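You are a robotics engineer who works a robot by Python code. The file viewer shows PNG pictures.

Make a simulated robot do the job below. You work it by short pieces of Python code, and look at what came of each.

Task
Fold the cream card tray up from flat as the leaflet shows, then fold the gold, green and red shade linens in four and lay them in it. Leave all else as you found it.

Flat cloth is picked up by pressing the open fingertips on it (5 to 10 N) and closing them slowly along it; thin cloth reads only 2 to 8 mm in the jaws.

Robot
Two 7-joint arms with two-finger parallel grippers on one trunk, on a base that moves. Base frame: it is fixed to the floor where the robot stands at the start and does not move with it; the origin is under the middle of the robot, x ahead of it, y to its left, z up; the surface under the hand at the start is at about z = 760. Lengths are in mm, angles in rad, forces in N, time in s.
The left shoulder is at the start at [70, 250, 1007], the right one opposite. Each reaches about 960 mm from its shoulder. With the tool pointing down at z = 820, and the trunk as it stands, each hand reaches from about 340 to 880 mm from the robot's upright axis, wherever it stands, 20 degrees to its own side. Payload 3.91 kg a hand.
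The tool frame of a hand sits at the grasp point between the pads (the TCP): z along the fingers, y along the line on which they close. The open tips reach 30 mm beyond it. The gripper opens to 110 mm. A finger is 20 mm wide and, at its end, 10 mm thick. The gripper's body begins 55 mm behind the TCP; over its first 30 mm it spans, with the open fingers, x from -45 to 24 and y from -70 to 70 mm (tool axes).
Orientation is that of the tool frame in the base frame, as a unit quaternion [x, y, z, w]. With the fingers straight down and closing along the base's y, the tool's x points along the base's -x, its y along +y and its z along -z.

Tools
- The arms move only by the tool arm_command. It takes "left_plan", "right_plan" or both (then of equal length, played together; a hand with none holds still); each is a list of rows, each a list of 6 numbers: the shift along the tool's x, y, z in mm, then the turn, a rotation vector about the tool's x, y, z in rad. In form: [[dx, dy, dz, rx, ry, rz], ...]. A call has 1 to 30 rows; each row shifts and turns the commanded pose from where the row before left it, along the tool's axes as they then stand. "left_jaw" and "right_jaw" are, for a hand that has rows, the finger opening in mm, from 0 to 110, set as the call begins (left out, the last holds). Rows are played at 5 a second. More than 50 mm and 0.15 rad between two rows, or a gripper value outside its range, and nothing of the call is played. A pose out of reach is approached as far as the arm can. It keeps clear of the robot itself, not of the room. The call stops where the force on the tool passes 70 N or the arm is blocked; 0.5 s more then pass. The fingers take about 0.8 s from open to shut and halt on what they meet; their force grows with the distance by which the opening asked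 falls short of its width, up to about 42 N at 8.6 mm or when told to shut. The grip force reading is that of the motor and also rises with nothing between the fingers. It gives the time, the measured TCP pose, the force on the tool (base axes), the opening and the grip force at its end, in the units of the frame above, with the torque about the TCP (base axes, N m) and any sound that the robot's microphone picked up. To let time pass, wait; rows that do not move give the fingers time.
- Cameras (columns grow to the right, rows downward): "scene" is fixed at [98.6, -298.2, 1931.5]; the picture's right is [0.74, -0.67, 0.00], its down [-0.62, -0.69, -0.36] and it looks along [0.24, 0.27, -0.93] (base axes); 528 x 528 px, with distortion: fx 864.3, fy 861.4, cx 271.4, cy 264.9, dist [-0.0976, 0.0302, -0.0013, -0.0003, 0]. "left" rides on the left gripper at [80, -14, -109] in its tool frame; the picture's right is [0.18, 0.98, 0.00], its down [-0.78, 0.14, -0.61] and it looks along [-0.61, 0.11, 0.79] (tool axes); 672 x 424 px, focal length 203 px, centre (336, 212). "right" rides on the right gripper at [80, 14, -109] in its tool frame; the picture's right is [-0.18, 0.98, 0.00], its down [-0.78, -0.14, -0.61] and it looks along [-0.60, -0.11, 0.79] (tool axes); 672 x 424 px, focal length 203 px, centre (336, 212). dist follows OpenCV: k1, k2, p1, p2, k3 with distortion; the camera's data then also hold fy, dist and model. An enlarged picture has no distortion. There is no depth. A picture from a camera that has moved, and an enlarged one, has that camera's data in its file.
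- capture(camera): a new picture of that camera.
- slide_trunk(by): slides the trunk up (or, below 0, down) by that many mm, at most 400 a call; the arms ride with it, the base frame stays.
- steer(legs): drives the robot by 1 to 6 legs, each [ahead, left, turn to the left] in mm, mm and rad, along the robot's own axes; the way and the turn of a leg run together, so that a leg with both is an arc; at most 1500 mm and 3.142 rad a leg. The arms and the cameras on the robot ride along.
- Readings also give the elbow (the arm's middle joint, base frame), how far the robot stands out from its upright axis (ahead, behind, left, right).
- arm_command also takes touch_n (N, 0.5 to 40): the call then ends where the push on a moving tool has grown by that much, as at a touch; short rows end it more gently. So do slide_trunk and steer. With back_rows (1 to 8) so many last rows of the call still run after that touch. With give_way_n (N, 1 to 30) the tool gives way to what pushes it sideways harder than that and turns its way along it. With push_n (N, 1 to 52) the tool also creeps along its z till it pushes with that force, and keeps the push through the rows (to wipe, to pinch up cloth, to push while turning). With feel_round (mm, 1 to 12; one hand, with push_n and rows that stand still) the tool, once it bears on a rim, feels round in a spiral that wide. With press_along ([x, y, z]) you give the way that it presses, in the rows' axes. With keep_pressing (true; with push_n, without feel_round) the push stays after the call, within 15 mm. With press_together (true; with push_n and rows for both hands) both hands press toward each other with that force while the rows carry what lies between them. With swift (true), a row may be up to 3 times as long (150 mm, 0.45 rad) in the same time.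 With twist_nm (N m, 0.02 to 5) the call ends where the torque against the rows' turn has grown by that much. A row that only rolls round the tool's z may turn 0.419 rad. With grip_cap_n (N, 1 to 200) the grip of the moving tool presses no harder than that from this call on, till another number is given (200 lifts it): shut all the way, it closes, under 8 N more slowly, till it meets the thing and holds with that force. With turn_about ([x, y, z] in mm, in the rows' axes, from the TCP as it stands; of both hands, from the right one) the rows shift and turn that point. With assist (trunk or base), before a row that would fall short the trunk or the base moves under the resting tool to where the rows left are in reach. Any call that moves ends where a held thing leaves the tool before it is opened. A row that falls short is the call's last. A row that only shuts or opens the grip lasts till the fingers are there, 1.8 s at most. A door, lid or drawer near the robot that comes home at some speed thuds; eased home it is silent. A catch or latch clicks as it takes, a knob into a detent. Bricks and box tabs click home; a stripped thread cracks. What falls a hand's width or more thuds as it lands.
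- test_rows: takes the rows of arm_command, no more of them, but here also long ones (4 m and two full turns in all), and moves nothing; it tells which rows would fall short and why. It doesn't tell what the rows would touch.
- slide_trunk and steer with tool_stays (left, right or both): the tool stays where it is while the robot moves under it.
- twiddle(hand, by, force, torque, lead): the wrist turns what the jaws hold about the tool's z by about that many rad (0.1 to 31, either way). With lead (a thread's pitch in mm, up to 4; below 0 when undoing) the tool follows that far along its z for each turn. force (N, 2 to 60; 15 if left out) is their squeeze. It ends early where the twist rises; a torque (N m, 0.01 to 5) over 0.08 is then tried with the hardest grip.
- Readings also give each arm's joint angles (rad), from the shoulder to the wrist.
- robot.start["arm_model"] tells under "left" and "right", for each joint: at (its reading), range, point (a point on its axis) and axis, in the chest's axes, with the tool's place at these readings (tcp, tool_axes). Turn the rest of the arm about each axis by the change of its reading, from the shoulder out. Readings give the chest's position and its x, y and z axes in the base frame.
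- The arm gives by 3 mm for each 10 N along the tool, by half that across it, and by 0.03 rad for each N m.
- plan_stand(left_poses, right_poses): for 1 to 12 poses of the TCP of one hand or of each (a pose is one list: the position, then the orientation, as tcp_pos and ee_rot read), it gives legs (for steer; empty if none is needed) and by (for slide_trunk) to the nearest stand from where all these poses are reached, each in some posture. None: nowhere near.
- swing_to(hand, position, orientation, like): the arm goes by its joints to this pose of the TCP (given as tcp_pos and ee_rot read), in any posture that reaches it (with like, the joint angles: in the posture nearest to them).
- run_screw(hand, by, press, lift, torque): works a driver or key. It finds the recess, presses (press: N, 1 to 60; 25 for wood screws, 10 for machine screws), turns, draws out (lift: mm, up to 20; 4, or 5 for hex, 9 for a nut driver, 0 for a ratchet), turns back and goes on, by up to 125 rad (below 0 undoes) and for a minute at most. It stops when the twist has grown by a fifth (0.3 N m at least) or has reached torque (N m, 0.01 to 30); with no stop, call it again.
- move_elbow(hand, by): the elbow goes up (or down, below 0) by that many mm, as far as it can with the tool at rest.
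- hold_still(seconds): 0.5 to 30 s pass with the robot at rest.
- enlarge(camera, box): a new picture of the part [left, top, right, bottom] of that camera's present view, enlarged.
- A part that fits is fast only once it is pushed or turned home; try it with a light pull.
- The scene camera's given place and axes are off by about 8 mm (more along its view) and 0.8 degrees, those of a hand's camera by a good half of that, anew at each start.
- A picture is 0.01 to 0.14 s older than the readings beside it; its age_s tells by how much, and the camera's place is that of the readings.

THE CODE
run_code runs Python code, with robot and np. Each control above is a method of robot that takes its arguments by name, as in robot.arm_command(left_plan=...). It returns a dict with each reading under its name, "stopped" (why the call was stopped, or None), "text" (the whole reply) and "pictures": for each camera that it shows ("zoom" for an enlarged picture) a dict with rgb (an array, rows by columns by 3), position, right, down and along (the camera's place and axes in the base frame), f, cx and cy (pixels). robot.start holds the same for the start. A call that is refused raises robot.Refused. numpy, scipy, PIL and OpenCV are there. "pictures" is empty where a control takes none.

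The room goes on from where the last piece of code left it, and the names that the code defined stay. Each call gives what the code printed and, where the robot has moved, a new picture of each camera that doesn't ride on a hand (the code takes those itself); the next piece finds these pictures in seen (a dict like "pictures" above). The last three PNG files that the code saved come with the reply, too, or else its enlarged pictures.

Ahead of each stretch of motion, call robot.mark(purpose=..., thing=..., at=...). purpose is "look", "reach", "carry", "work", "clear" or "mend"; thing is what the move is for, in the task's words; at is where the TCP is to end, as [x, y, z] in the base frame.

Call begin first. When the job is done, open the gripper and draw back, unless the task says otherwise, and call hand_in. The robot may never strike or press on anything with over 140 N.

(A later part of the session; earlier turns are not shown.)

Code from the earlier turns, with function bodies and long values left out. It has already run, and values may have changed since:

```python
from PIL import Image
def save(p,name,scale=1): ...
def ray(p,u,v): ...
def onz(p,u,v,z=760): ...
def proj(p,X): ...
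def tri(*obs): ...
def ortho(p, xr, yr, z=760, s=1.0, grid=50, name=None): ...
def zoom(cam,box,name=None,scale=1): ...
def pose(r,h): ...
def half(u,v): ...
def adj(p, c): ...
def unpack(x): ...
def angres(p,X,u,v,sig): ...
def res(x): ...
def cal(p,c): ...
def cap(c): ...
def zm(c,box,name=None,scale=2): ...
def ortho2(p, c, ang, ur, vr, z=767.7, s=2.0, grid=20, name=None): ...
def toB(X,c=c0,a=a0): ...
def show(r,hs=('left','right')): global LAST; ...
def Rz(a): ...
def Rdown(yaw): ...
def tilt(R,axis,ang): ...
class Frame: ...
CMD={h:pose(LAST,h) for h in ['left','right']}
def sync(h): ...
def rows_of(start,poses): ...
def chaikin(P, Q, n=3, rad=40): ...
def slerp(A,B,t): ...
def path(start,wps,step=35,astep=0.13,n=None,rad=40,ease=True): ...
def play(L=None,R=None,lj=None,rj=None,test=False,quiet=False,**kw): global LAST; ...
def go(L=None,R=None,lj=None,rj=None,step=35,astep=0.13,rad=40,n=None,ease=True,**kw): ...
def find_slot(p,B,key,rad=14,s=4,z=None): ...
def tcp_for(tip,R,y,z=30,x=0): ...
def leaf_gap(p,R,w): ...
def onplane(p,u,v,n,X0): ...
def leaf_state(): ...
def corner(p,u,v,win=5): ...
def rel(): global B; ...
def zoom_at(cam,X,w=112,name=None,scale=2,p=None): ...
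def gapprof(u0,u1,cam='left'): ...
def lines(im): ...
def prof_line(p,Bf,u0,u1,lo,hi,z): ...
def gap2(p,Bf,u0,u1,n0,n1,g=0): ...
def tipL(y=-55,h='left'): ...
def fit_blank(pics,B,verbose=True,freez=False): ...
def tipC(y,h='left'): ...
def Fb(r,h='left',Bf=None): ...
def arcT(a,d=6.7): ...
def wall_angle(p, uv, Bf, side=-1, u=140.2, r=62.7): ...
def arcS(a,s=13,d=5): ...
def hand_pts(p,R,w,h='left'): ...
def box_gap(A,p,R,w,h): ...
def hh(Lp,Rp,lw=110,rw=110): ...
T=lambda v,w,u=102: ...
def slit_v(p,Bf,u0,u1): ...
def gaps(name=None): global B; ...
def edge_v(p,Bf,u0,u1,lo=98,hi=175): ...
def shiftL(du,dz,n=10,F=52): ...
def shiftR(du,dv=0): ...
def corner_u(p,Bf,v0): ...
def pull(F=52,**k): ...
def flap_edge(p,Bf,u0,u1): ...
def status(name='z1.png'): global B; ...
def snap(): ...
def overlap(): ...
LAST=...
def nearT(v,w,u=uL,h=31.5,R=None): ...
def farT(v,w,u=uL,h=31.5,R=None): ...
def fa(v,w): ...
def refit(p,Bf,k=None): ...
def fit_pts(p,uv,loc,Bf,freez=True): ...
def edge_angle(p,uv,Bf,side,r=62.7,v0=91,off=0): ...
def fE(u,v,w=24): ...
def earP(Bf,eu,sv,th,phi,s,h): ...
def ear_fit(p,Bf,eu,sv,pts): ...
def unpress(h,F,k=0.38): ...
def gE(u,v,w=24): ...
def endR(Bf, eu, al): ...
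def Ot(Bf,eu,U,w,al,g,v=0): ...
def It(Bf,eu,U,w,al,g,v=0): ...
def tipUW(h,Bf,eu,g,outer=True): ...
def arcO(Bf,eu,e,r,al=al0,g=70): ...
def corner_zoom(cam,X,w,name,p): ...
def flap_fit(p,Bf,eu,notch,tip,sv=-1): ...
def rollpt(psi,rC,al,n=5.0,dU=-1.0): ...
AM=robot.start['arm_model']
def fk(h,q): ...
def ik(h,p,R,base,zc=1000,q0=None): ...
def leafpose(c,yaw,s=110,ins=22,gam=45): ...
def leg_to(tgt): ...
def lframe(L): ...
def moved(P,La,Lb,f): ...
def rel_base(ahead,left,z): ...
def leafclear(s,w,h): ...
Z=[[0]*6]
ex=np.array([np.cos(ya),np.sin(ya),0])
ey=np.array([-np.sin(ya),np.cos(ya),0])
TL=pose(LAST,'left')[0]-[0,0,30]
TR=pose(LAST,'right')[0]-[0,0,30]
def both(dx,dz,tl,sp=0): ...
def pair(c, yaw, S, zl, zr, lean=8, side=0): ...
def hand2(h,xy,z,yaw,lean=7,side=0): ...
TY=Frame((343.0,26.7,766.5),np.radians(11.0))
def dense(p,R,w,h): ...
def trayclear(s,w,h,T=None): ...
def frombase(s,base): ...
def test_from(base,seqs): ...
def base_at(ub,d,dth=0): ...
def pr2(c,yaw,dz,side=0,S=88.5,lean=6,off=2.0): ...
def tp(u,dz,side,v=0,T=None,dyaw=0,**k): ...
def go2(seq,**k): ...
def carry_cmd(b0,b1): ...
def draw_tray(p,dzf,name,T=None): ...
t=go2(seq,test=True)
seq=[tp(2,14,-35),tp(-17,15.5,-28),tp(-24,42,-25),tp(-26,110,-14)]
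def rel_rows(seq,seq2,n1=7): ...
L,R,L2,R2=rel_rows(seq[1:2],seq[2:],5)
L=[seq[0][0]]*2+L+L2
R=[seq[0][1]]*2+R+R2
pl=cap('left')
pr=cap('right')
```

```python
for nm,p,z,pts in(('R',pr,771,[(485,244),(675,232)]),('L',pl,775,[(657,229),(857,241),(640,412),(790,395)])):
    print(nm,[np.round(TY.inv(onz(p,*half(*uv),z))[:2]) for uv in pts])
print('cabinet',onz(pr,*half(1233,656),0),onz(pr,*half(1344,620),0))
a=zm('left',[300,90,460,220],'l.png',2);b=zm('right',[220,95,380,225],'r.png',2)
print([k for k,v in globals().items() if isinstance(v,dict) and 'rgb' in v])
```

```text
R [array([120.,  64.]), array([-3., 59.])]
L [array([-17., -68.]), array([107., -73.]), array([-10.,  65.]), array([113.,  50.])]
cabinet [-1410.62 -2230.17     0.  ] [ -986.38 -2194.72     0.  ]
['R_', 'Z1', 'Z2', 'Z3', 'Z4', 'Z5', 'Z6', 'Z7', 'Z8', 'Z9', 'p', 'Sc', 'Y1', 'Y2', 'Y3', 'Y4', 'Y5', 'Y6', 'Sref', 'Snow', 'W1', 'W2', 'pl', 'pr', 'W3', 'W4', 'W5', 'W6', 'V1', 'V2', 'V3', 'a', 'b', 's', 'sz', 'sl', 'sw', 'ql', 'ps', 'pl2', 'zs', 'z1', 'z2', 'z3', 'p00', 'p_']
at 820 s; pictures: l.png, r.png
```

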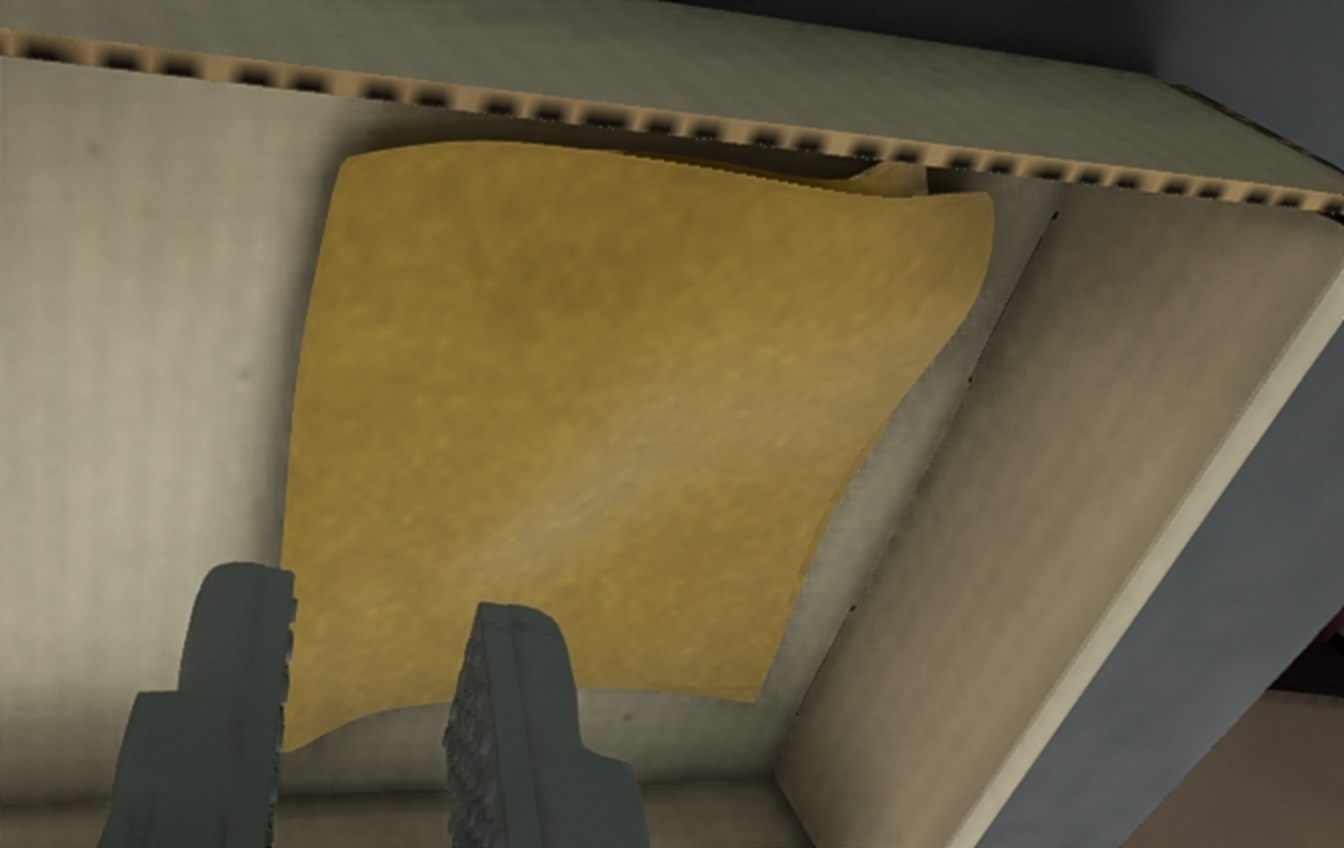

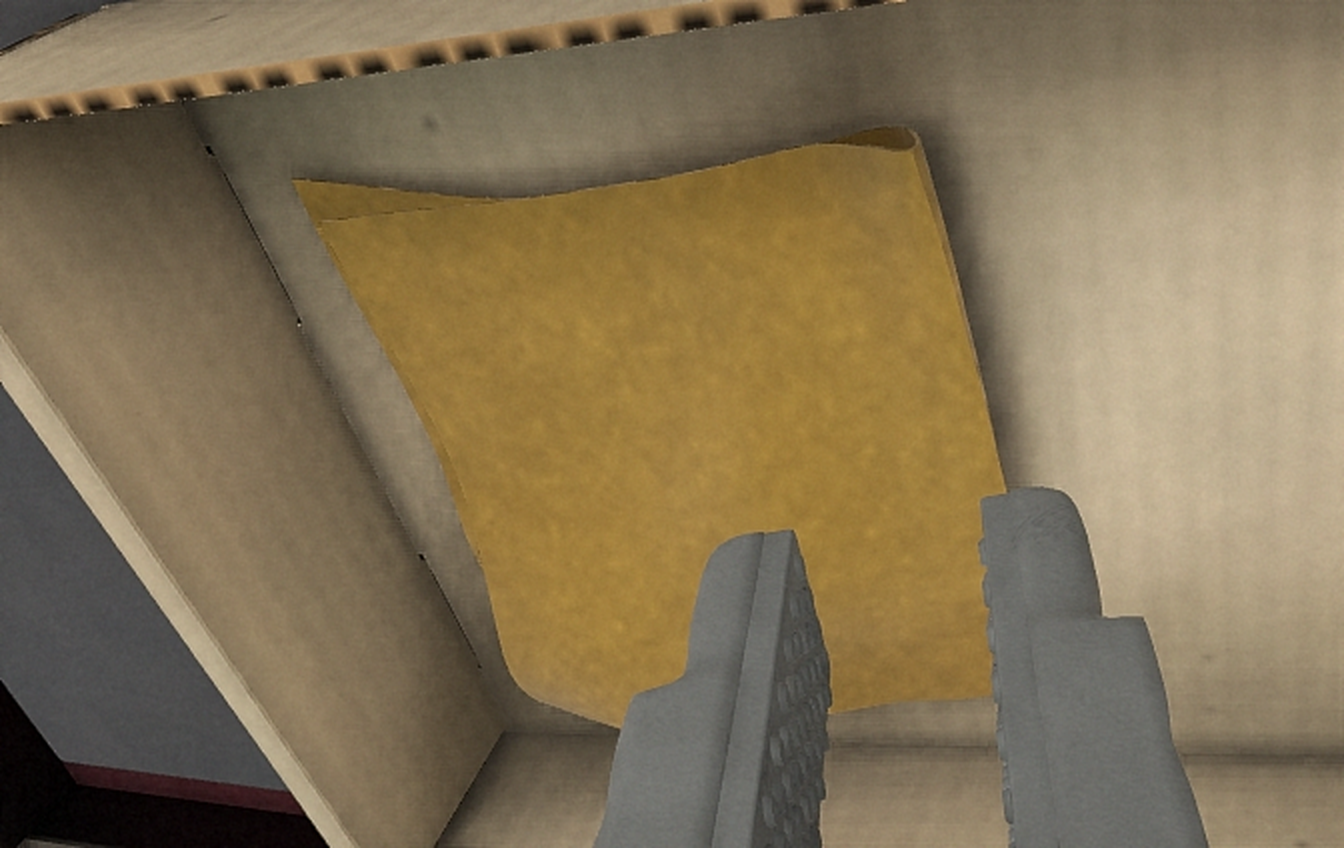

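```python
leg=leg_to((-165,-762,0.09)); print(leg)
robot.mark(purpose='reach',thing='green linen',at=[413,-607,800])
r=robot.steer(legs=[leg]); show(r); print(r['robot x, y, heading']); sync('left');sync('right')
pl=cap('left');pr=cap('right');save(pl,'l.png',2);save(pr,'r.png',2)
A=ortho(pl,(220,620),(-920,-520),z=762,s=2);B_=ortho(pr,(220,620),(-920,-520),z=766.5,s=2)
Image.fromarray(np.hstack([A,B_])).save('o.png')
```

```text
[-47.5598586507678, -700.5973795521172, -0.093]
t 824.2 stopped None
  left pos [349.2, -744.8, 901.2] F [0.3, -0.5, 0.3] T [0.05, 0.05, 0.02] w 20.2 gf 0.0 q [1.892, 0.086, -1.731, 1.646, 1.763, -1.665, 1.511]
  right pos [442.5, -732.5, 906.2] F [-0.1, -0.2, -0.9] T [0.06, 0.01, 0.0] w 19.6 gf 0.1 q [1.663, 0.463, -1.496, 1.538, -1.288, 1.517, 1.073]
[-166.8, -731.1, 0.083]
at 824 s; pictures: scene, l.png, r.png, o.png
```

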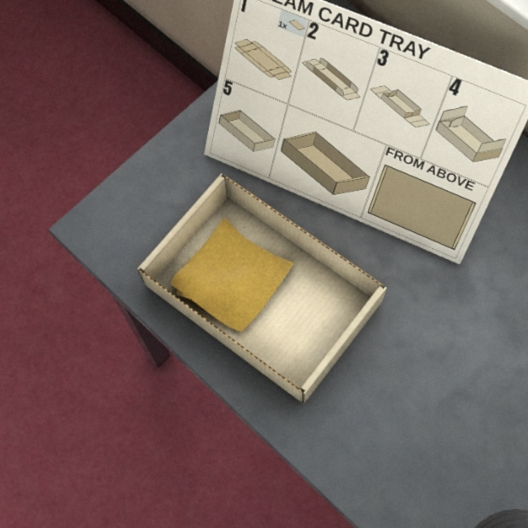

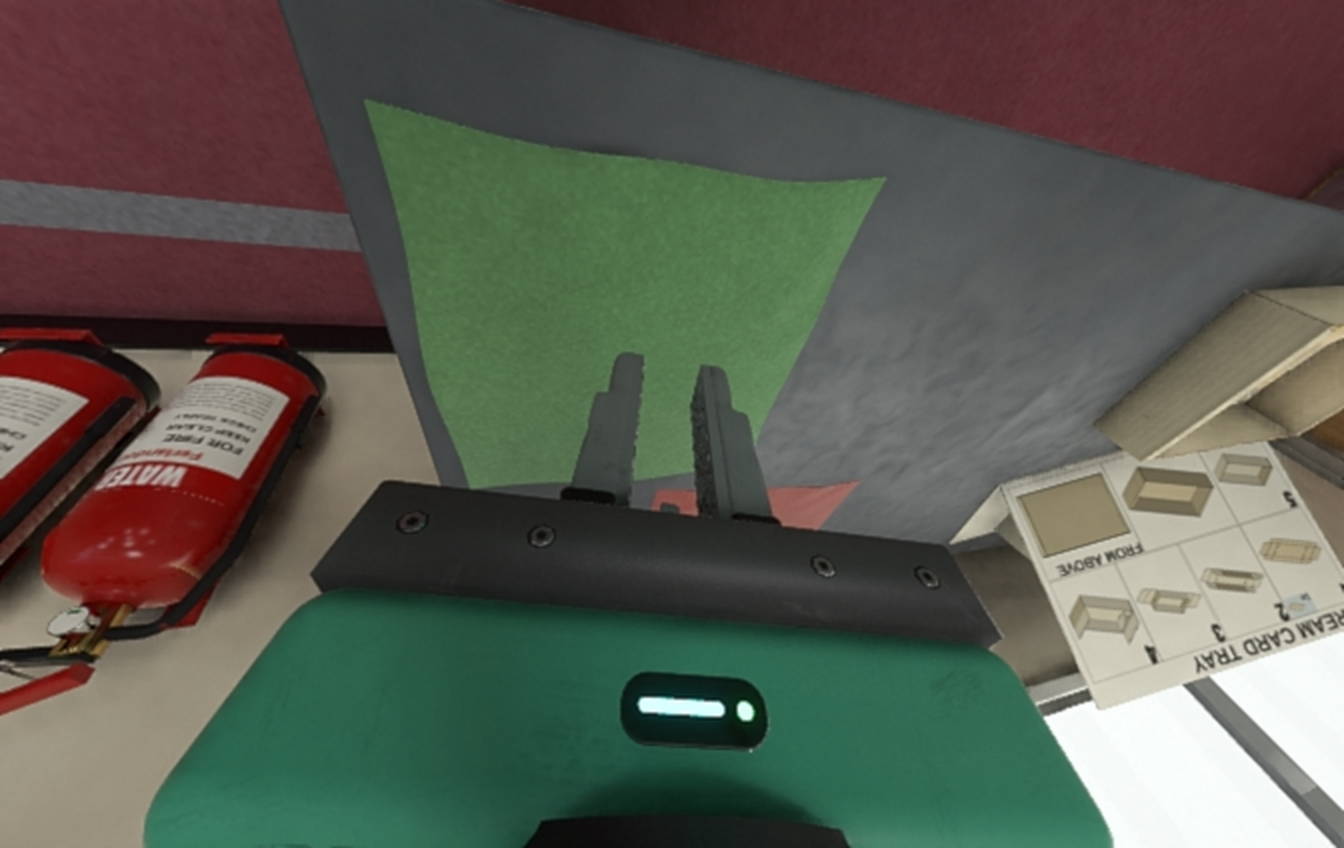

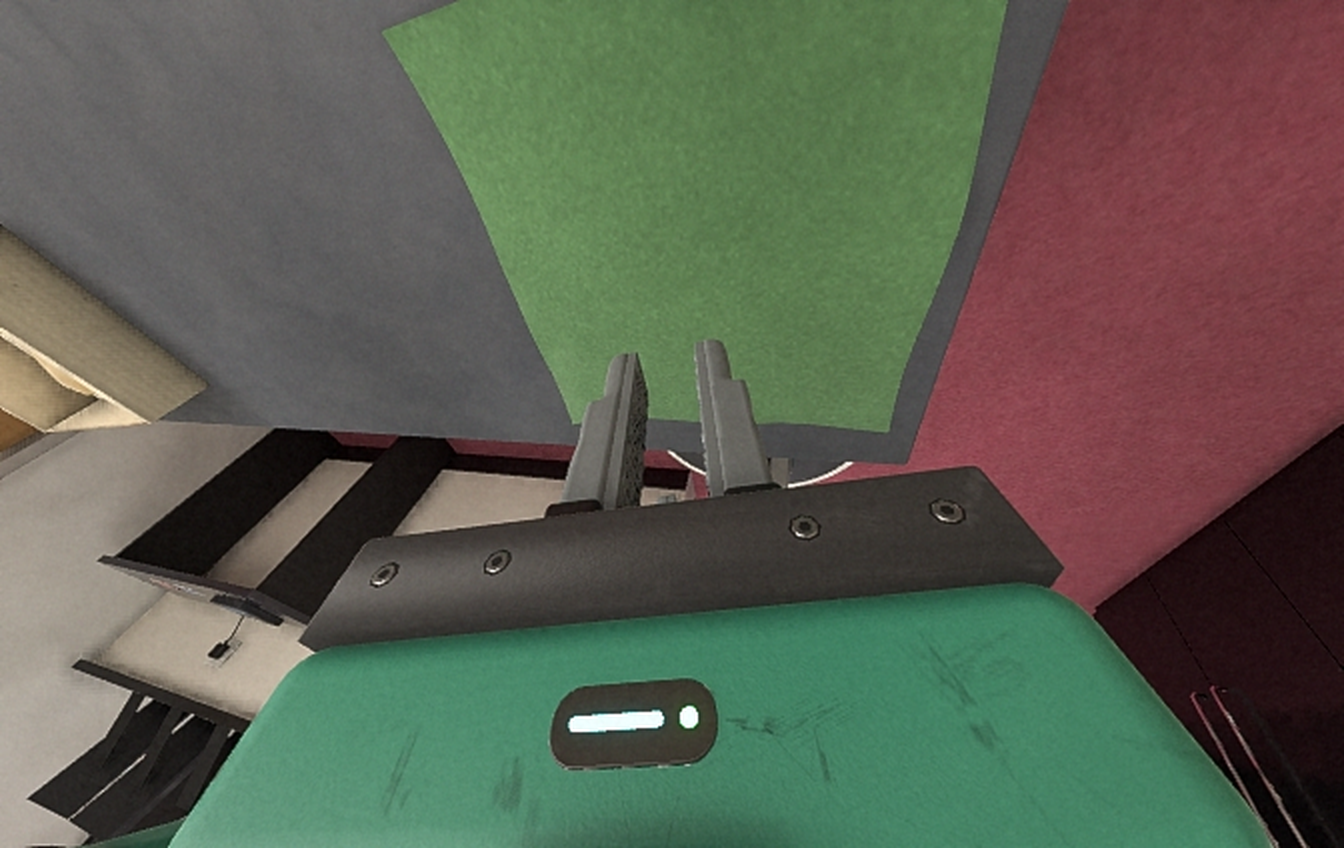

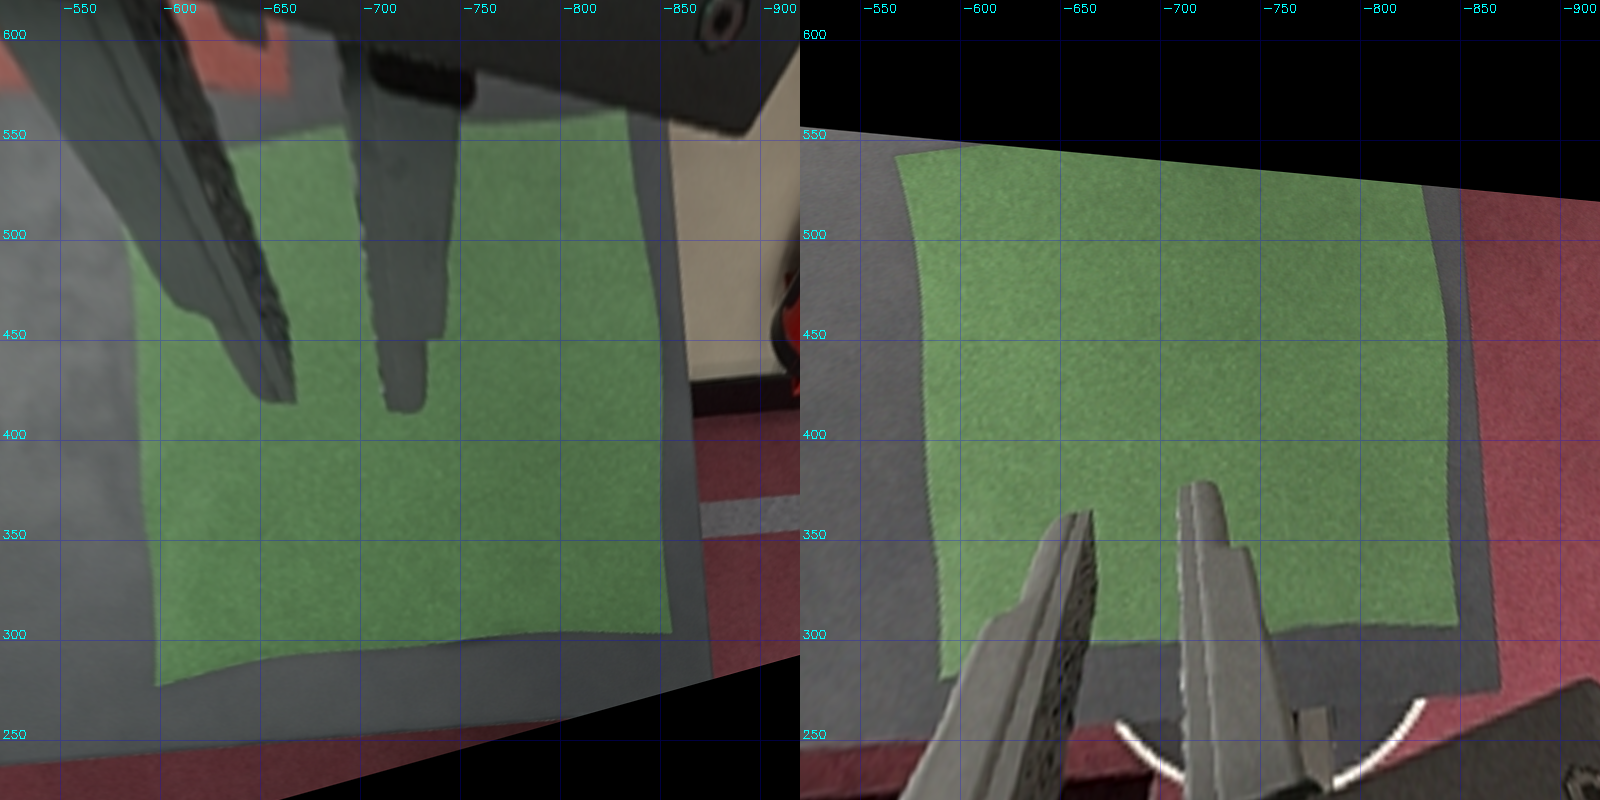

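```python
def setup1(tl,tr,ya):
    global TL,TR,ex,ey,RgL,RgR,YA
    YA=ya; ex=np.array([np.cos(ya),np.sin(ya),0]); ey=np.array([-np.sin(ya),np.cos(ya),0])
    TL=np.array([tl[0],tl[1],760.7])+1.7*ex; TR=np.array([tr[0],tr[1],765.0])
    RgL=Rdown(ya-np.pi/2); RgR=Rdown(ya+np.pi/2)
def both(dx,dz,tl,sp=0,dy=0):
    out=[]
    for T,s,R0 in((TL,1,RgL),(TR,-1,RgR)):
        R=tilt(R0,ey,np.radians(-tl)); out.append((tcp_for(T+dx*ex+[0,0,dz]+(s*sp+dy)*ey,R,0),R))
    return tuple(out)
setup1((412.8,-616.4),(436.2,-817.1),np.radians(5.9))
def turnpair(start,end,fs,zs,Ss):
    # waypoints on an arc from one pair to the other
    tip=lambda s:s[0]+s[1]@[0,0,30]
    a0,b0=map(tip,start); a1,b1=map(tip,end); c0=(a0+b0)/2; c1=(a1+b1)/2
    t0=np.arctan2(*(b0-a0)[[1,0]]); t1=np.arctan2(*(b1-a1)[[1,0]]); W=[]
    for f,dz,S in zip(fs,zs,Ss):
        c=c0+(c1-c0)*f+[0,0,dz]; t=t0+(t1-t0)*f; e=np.array([np.cos(t),np.sin(t),0]); w=[]
        for i,sg in((0,-1),(1,1)):
            R=slerp(start[i][1],end[i][1],f); w.append((tcp_for(c+sg*S/2*e+[0,0,sg*2.1],R,0),R))
        W.append(tuple(w))
    return W+[end]
st=(CMD['left'],CMD['right']); end=both(0,55,0)
W=turnpair(st,end,(0.25,0.5,0.75),(6,8,6),(125,158,186))
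L=path(st[0],[a for a,b in W],35,0.13,15);R=path(st[1],[b for a,b in W],35,0.13,len(L))
print(len(L),len(R),[hh(a,b,52,52) for a,b in zip(L,R)])
play(L,R,test=True)
full=W+[both(*x) for x in[(0,0,0),(8,60,0),(40,126,12),(34,110,16),(-18,62,30),(-66,20,39),(-82,11,40),(-112,13,40),(-118,30,36)]]
print(robot.test_rows(left_plan=rows_of(CMD['left'],[a for a,b in full]),right_plan=rows_of(CMD['right'],[b for a,b in full]))['text'])
bb=LAST['robot x, y, heading']; q={h:None for h in('left','right')}
for S_ in full:
    o_=[]
    for h,s in zip(q,S_):
        q[h],e=ik(h,*s,bb,LAST['chest position'][2],q[h]); o_.append((e,q[h].tolist()))
    print(o_)
print(AM['right']['range'])
```

```text
15 15 [19, 28, 37, 46, 54, 62, 69, 76, 83, 89, 95, 98, 101, 106, 109]
every row is in reach
every row is in reach
[(0.0, [1.86, 0.19, -1.71, 1.75, 1.71, -1.61, 1.14]), (0.0, [1.68, 0.48, -1.55, 1.5, -1.33, 1.49, 1.41])]
[(0.0, [1.81, 0.31, -1.7, 1.82, 1.67, -1.56, 0.7]), (0.0, [1.7, 0.52, -1.61, 1.53, -1.38, 1.48, 1.78])]
[(0.0, [1.76, 0.42, -1.69, 1.79, 1.66, -1.52, 0.19]), (0.0, [1.72, 0.56, -1.67, 1.6, -1.42, 1.48, 2.19])]
[(0.0, [1.69, 0.44, -1.68, 1.64, 1.68, -1.51, -0.36]), (0.0, [1.73, 0.59, -1.72, 1.69, -1.44, 1.49, 2.64])]
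[(0.0, [1.62, 0.43, -1.72, 1.64, 1.61, -1.44, -0.35]), (0.0, [1.66, 0.58, -1.76, 1.69, -1.51, 1.42, 2.65])]
[(0.0, [1.69, 0.43, -1.67, 1.61, 1.68, -1.52, -0.38]), (0.0, [1.73, 0.58, -1.72, 1.66, -1.44, 1.5, 2.63])]
[(0.0, [1.79, 0.44, -1.65, 1.64, 1.58, -1.51, -0.35]), (0.0, [1.83, 0.59, -1.69, 1.69, -1.54, 1.48, 2.65])]
[(0.0, [1.78, 0.46, -1.67, 1.72, 1.49, -1.46, -0.29]), (0.0, [1.82, 0.62, -1.7, 1.77, -1.62, 1.42, 2.71])]
[(0.0, [1.72, 0.51, -1.74, 2.04, 1.12, -1.43, 0.04]), (0.0, [1.54, 0.72, -1.53, 2.11, -2.09, 1.5, 2.95])]
[(0.0, [1.64, 0.49, -1.83, 2.23, 0.81, -1.52, 0.29]), (0.0, [1.12, 0.73, -1.28, 2.32, -2.51, 1.69, 2.95])]
[(0.0, [1.62, 0.48, -1.85, 2.27, 0.77, -1.56, 0.34]), (0.0, [1.05, 0.72, -1.26, 2.36, -2.58, 1.72, 2.95])]
[(0.0, [1.61, 0.46, -1.85, 2.35, 0.77, -1.62, 0.4]), (0.0, [0.98, 0.71, -1.2, 2.44, -2.62, 1.81, 2.95])]
[(0.0, [1.64, 0.47, -1.79, 2.34, 0.9, -1.61, 0.36]), (0.0, [1.01, 0.69, -1.14, 2.44, -2.47, 1.86, 2.95])]
[[-1.15192, 2.96706], [-0.40143, 2.56563], [-2.56563, 2.56563], [0.03491, 2.51327], [-2.86234, 2.86234], [-2.00713, 2.00713], [-3.00197, 3.00197]]
at 824 s; pictures: scene
```

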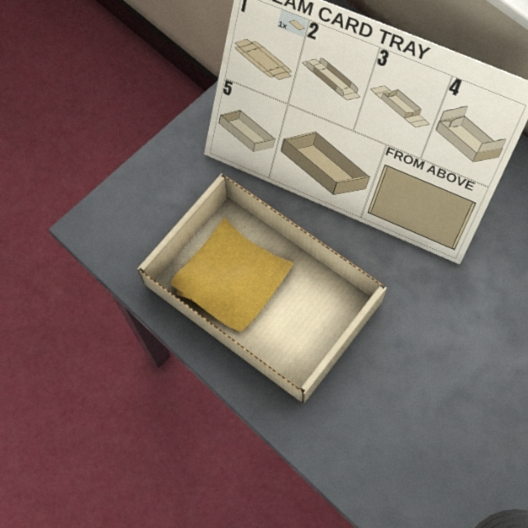

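```python
RgR=Rdown(YA-np.pi/2); end=both(0,55,0)
W=turnpair(st,end,(0.2,0.5,0.78),(6,8,6),(140,178,196))
L=path(st[0],[a for a,b in W],35,0.13,15);R=path(st[1],[b for a,b in W],35,0.13,len(L))
cl=[hh(a,b,52,52) for a,b in zip(L,R)]; print(len(L),len(R),cl)
full=W+[both(*x) for x in[(0,0,0),(8,60,0),(40,126,12),(34,110,16),(-18,62,30),(-66,20,39),(-82,11,40),(-112,13,40),(-118,30,36)]]
t=robot.test_rows(left_plan=rows_of(CMD['left'],[a for a,b in full]),right_plan=rows_of(CMD['right'],[b for a,b in full]))['text']; print(t)
if min(cl)>=15 and 'every row' in t:
    robot.mark(purpose='reach',thing='green linen: both ends of its middle line',at=both(0,0,0)[0][0].tolist())
    r=play(L,R,lj=52,rj=52)
    pl=cap('left');pr=cap('right');save(pl,'l.png',2);save(pr,'r.png',2)
    A=ortho(pl,(220,620),(-920,-520),z=762,s=2);B_=ortho(pr,(220,620),(-920,-520),z=766.5,s=2)
    Image.fromarray(np.hstack([A,B_])).save('o.png')
```

```text
15 15 [17, 24, 29, 34, 41, 50, 63, 67, 69, 73, 77, 62, 50, 48, 50]
every row is in reach
t 828.4 stopped None
  left pos [414.0, -616.7, 845.5] F [0.1, -0.5, -0.2] T [0.07, 0.01, 0.02] w 52.2 gf 0.0 q [1.695, 0.45, -1.667, 1.665, 1.674, -1.515, -0.347]
  right pos [436.2, -816.7, 849.6] F [-0.3, -0.4, -0.7] T [0.05, -0.03, 0.0] w 51.7 gf 0.1 q [1.604, 0.593, -1.538, 1.71, -1.539, 1.62, -0.468]
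  {"left joints allow a turn about the tool's z of": [2.618, -3.316], "right joints allow a turn about the tool's z of": [3.491, -2.443]}
  err left [-0.49 -0.47 -0.2 ] 0.003
  err right [ 0.   0.4 -0.4] 0.0023
at 828 s; pictures: scene, l.png, r.png, o.png
```

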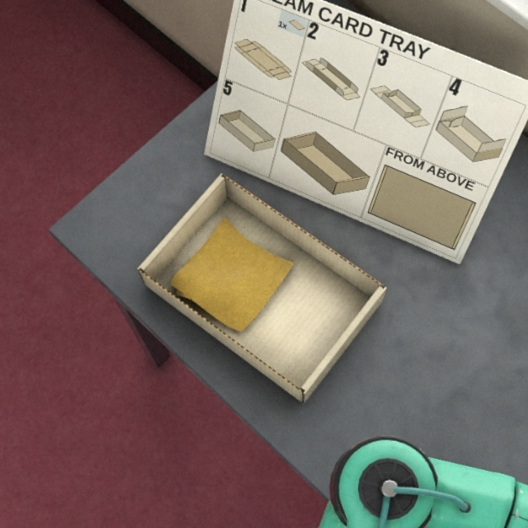

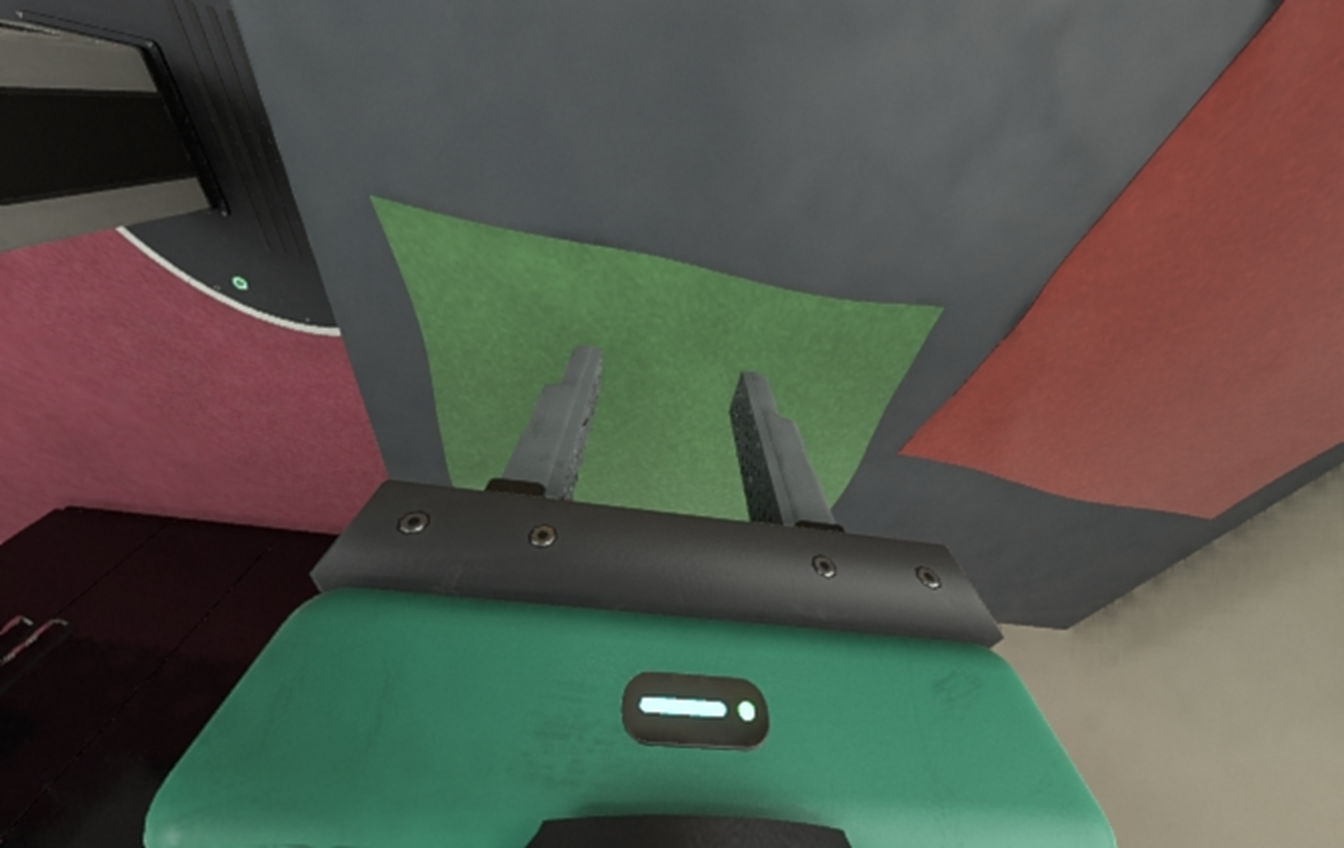

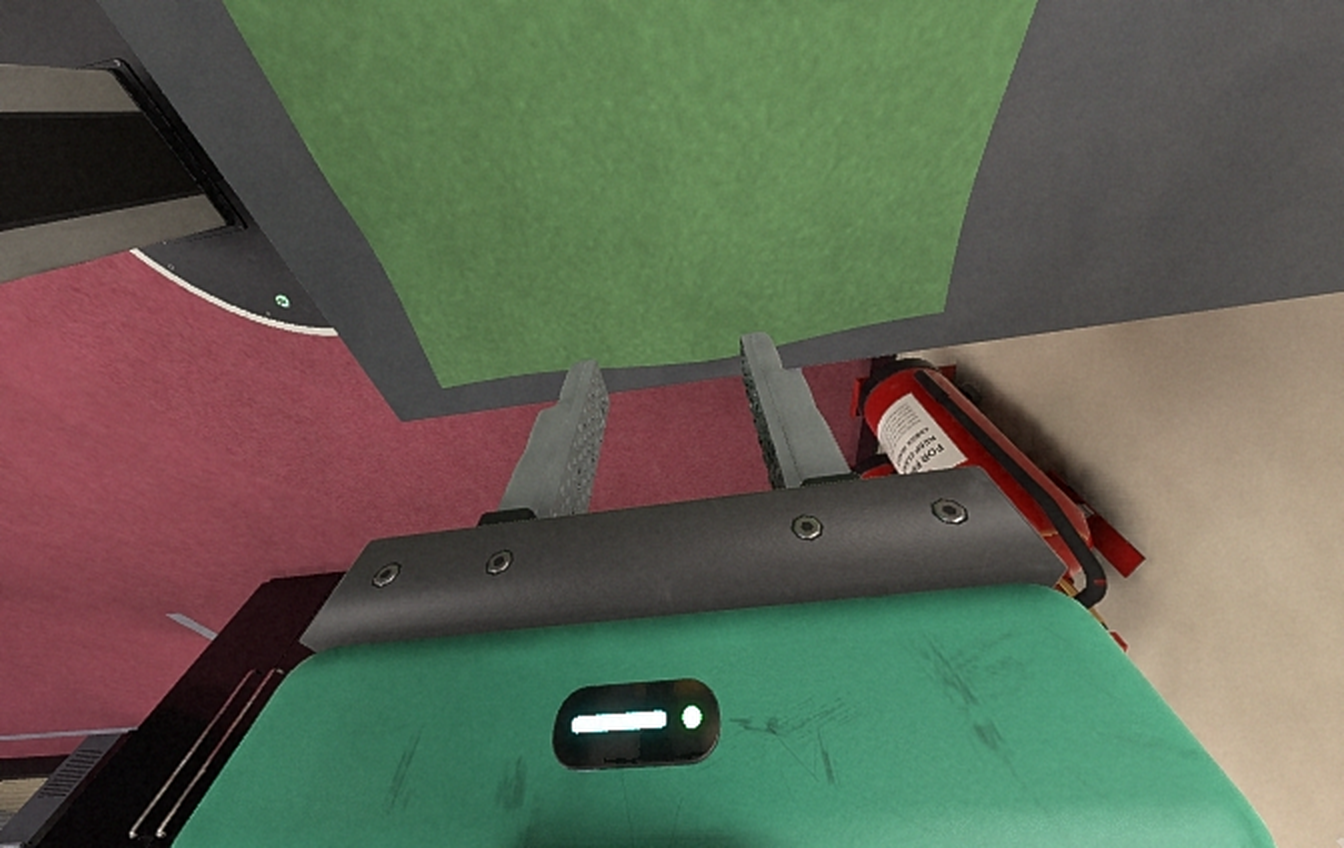

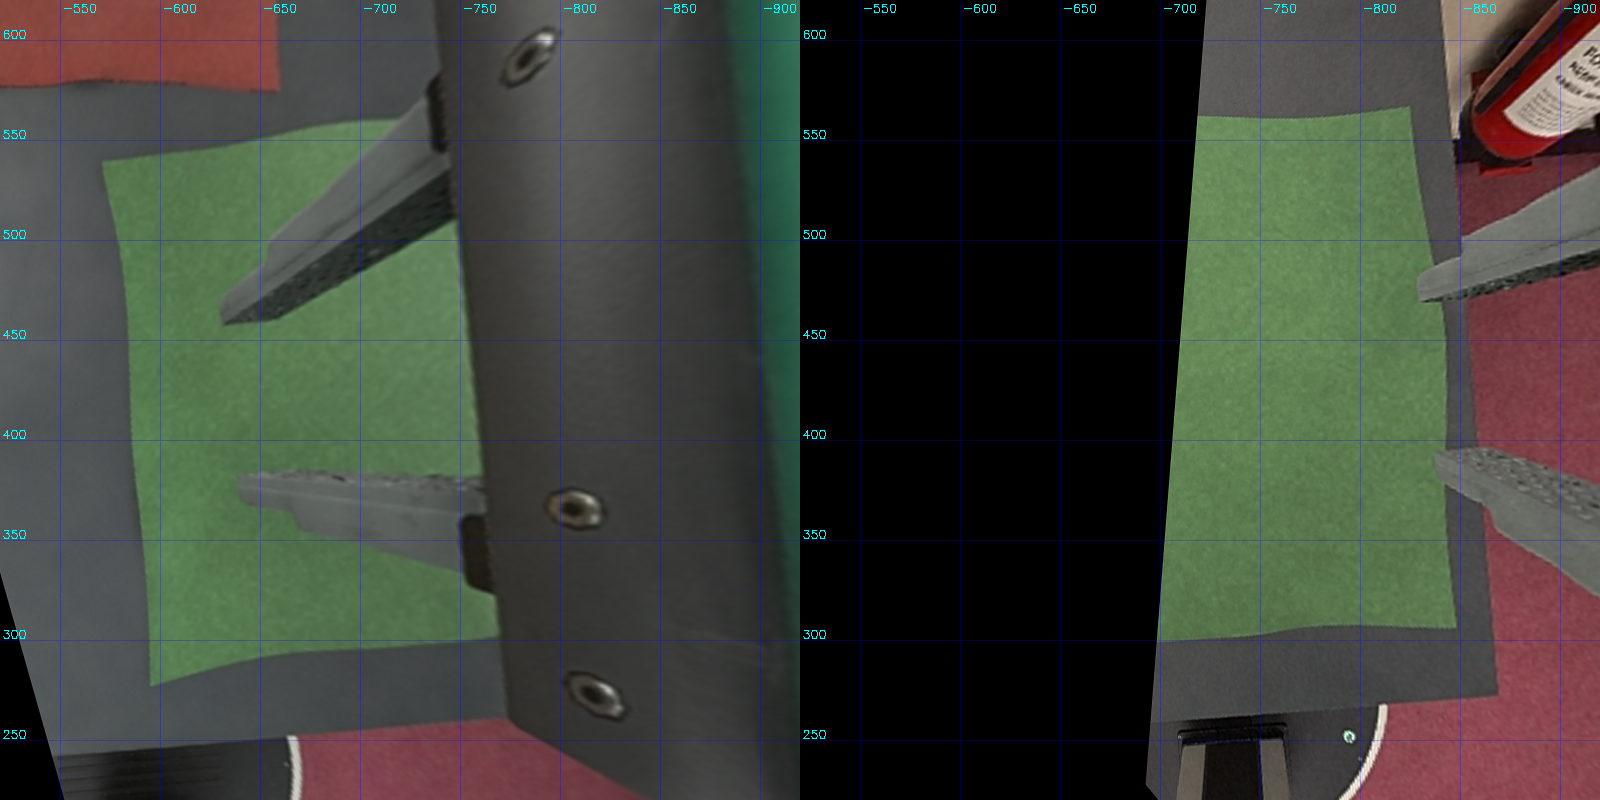

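```python
setup1((413.0,-613.2),(435.5,-816.3),np.radians(6.0)); RgR=Rdown(YA-np.pi/2)
robot.mark(purpose='reach',thing='green linen: press the fingertips on its middle line',at=both(0,0,0)[0][0].tolist())
r=go2([both(0,6,0)],step=20,quiet=True)
r=robot.arm_command(left_plan=Z*4,right_plan=Z*4,push_n=7); show(r)
if min(r['left_ft_force'][2],r['right_ft_force'][2])>4.5:
    robot.mark(purpose='work',thing='green linen: pinch up its middle line',at=both(0,0,0)[0][0].tolist())
    r=robot.arm_command(left_plan=Z*8,right_plan=Z*8,push_n=7,left_jaw=0,right_jaw=0,grip_cap_n=7.5); show(r)
pl=cap('left');pr=cap('right');save(pl,'l.png',2);save(pr,'r.png',2)
```

```text
t 830.9 stopped None
  left pos [413.9, -613.4, 790.7] F [0.2, -0.4, 7.0] T [0.06, 0.18, 0.02] w 52.2 gf 0.0 q [1.641, 0.45, -1.726, 1.663, 1.62, -1.436, -0.349]
  right pos [434.8, -815.9, 794.4] F [0.5, -2.2, 10.5] T [-0.14, 0.26, 0.06] w 51.5 gf 0.1 q [1.543, 0.592, -1.587, 1.71, -1.602, 1.546, -0.476]
  {'left_mean force': [0.16, -0.44, 2.37], 'right_mean force': [0.42, -0.34, 2.06], "left joints allow a turn about the tool's z of": [2.618, -3.316], "right joints allow a turn about the tool's z of": [3.491, -2.443]}
t 836.1 stopped None
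  left pos [414.1, -613.2, 790.6] F [1.3, -0.1, 7.4] T [0.09, 0.02, 0.01] w 2.2 gf 17.2 q [1.639, 0.449, -1.724, 1.665, 1.614, -1.443, -0.347]
  right pos [435.0, -815.9, 794.4] F [0.2, 0.4, 5.4] T [0.0, 0.01, 0.0] w 2.1 gf 16.8 q [1.541, 0.593, -1.583, 1.71, -1.6, 1.546, -0.473]
  {'left_mean force': [1.15, 0.12, 7.11], 'right_mean force': [1.33, -0.39, 6.95], "left joints allow a turn about the tool's z of": [2.618, -3.316], "right joints allow a turn about the tool's z of": [3.491, -2.443]}
at 836 s; pictures: scene, l.png, r.png
```

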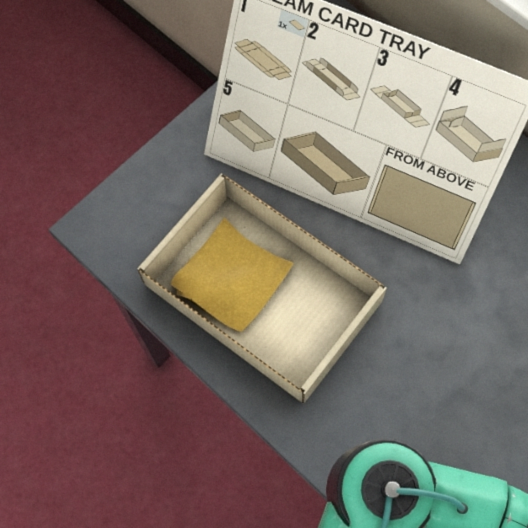

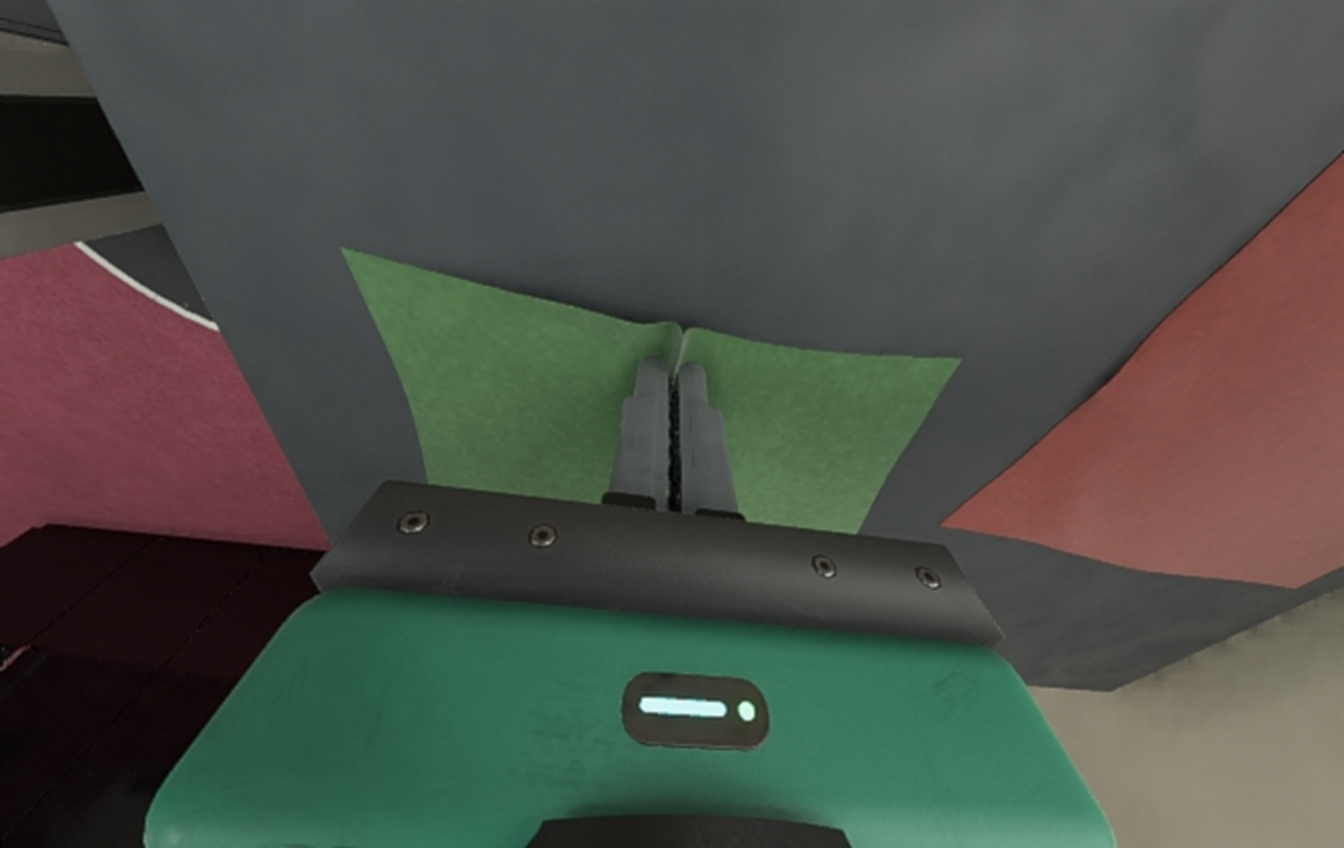

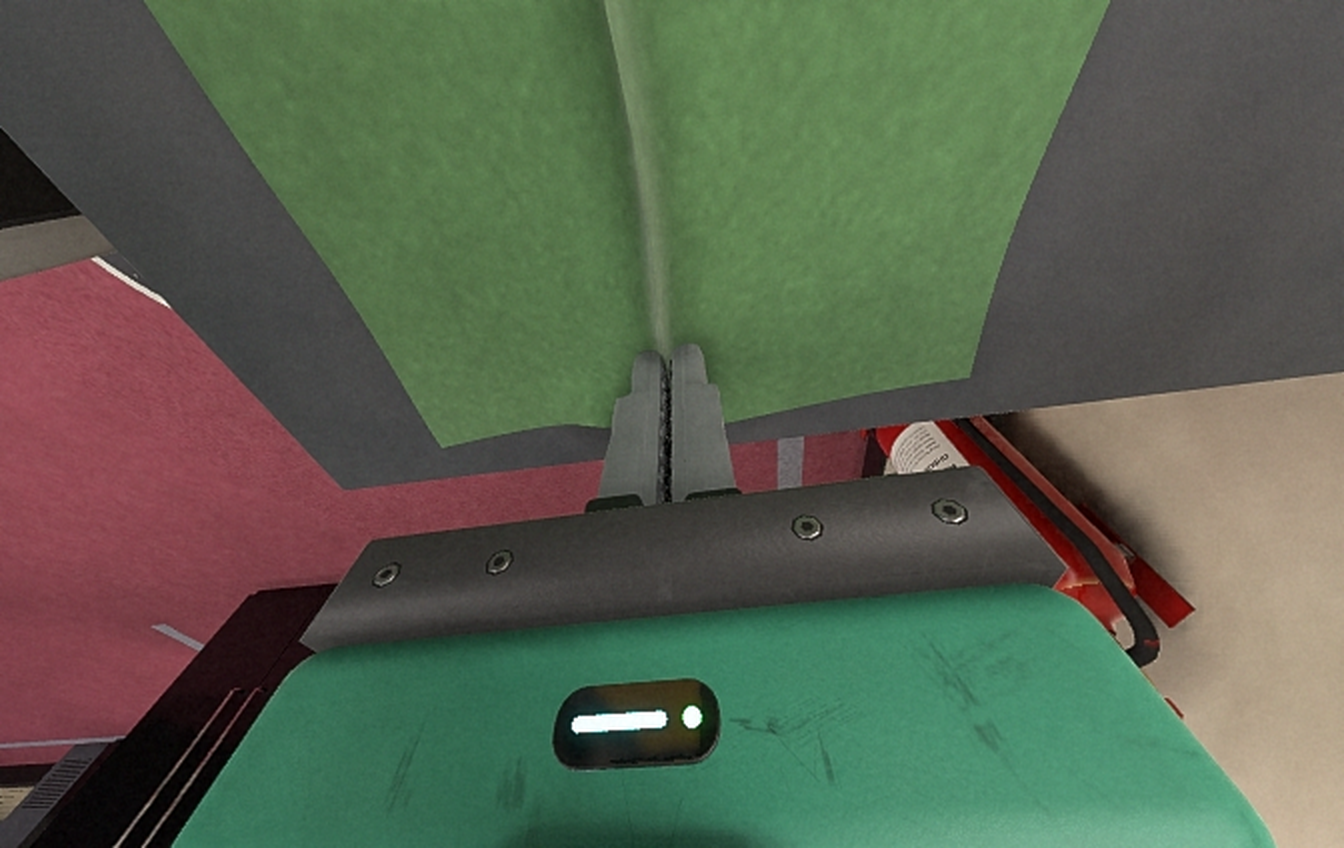

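```python
unpress('left',7.2,0.42); unpress('right',6.5,0.49)
robot.mark(purpose='work',thing='green linen: fold it in half',at=both(-82,11,40)[0][0].tolist())
r=go2([both(0,8,0),both(8,60,0),both(40,126,12)],step=16,astep=0.08,rad=20)
pl=cap('left');pr=cap('right');save(pl,'l.png',2);save(pr,'r.png',2)
```

```text
t 838.6 stopped None
  left pos [448.5, -609.5, 915.7] F [0.3, -0.8, -0.2] T [0.04, 0.04, 0.02] w 2.1 gf 17.0 q [1.81, 0.454, -1.639, 1.653, 1.588, -1.517, -0.358]
  right pos [469.3, -812.6, 920.7] F [0.1, 0.0, -1.0] T [0.06, 0.0, 0.02] w 2.1 gf 16.6 q [1.709, 0.588, -1.492, 1.702, -1.628, 1.611, -0.482]
  {"left joints allow a turn about the tool's z of": [2.618, -3.316], "right joints allow a turn about the tool's z of": [3.491, -2.443]}
  err left [ 0.23 -0.01 -0.34] 0.0054
  err right [0.22 0.17 0.36] 0.0023
at 839 s; pictures: scene, l.png, r.png
```

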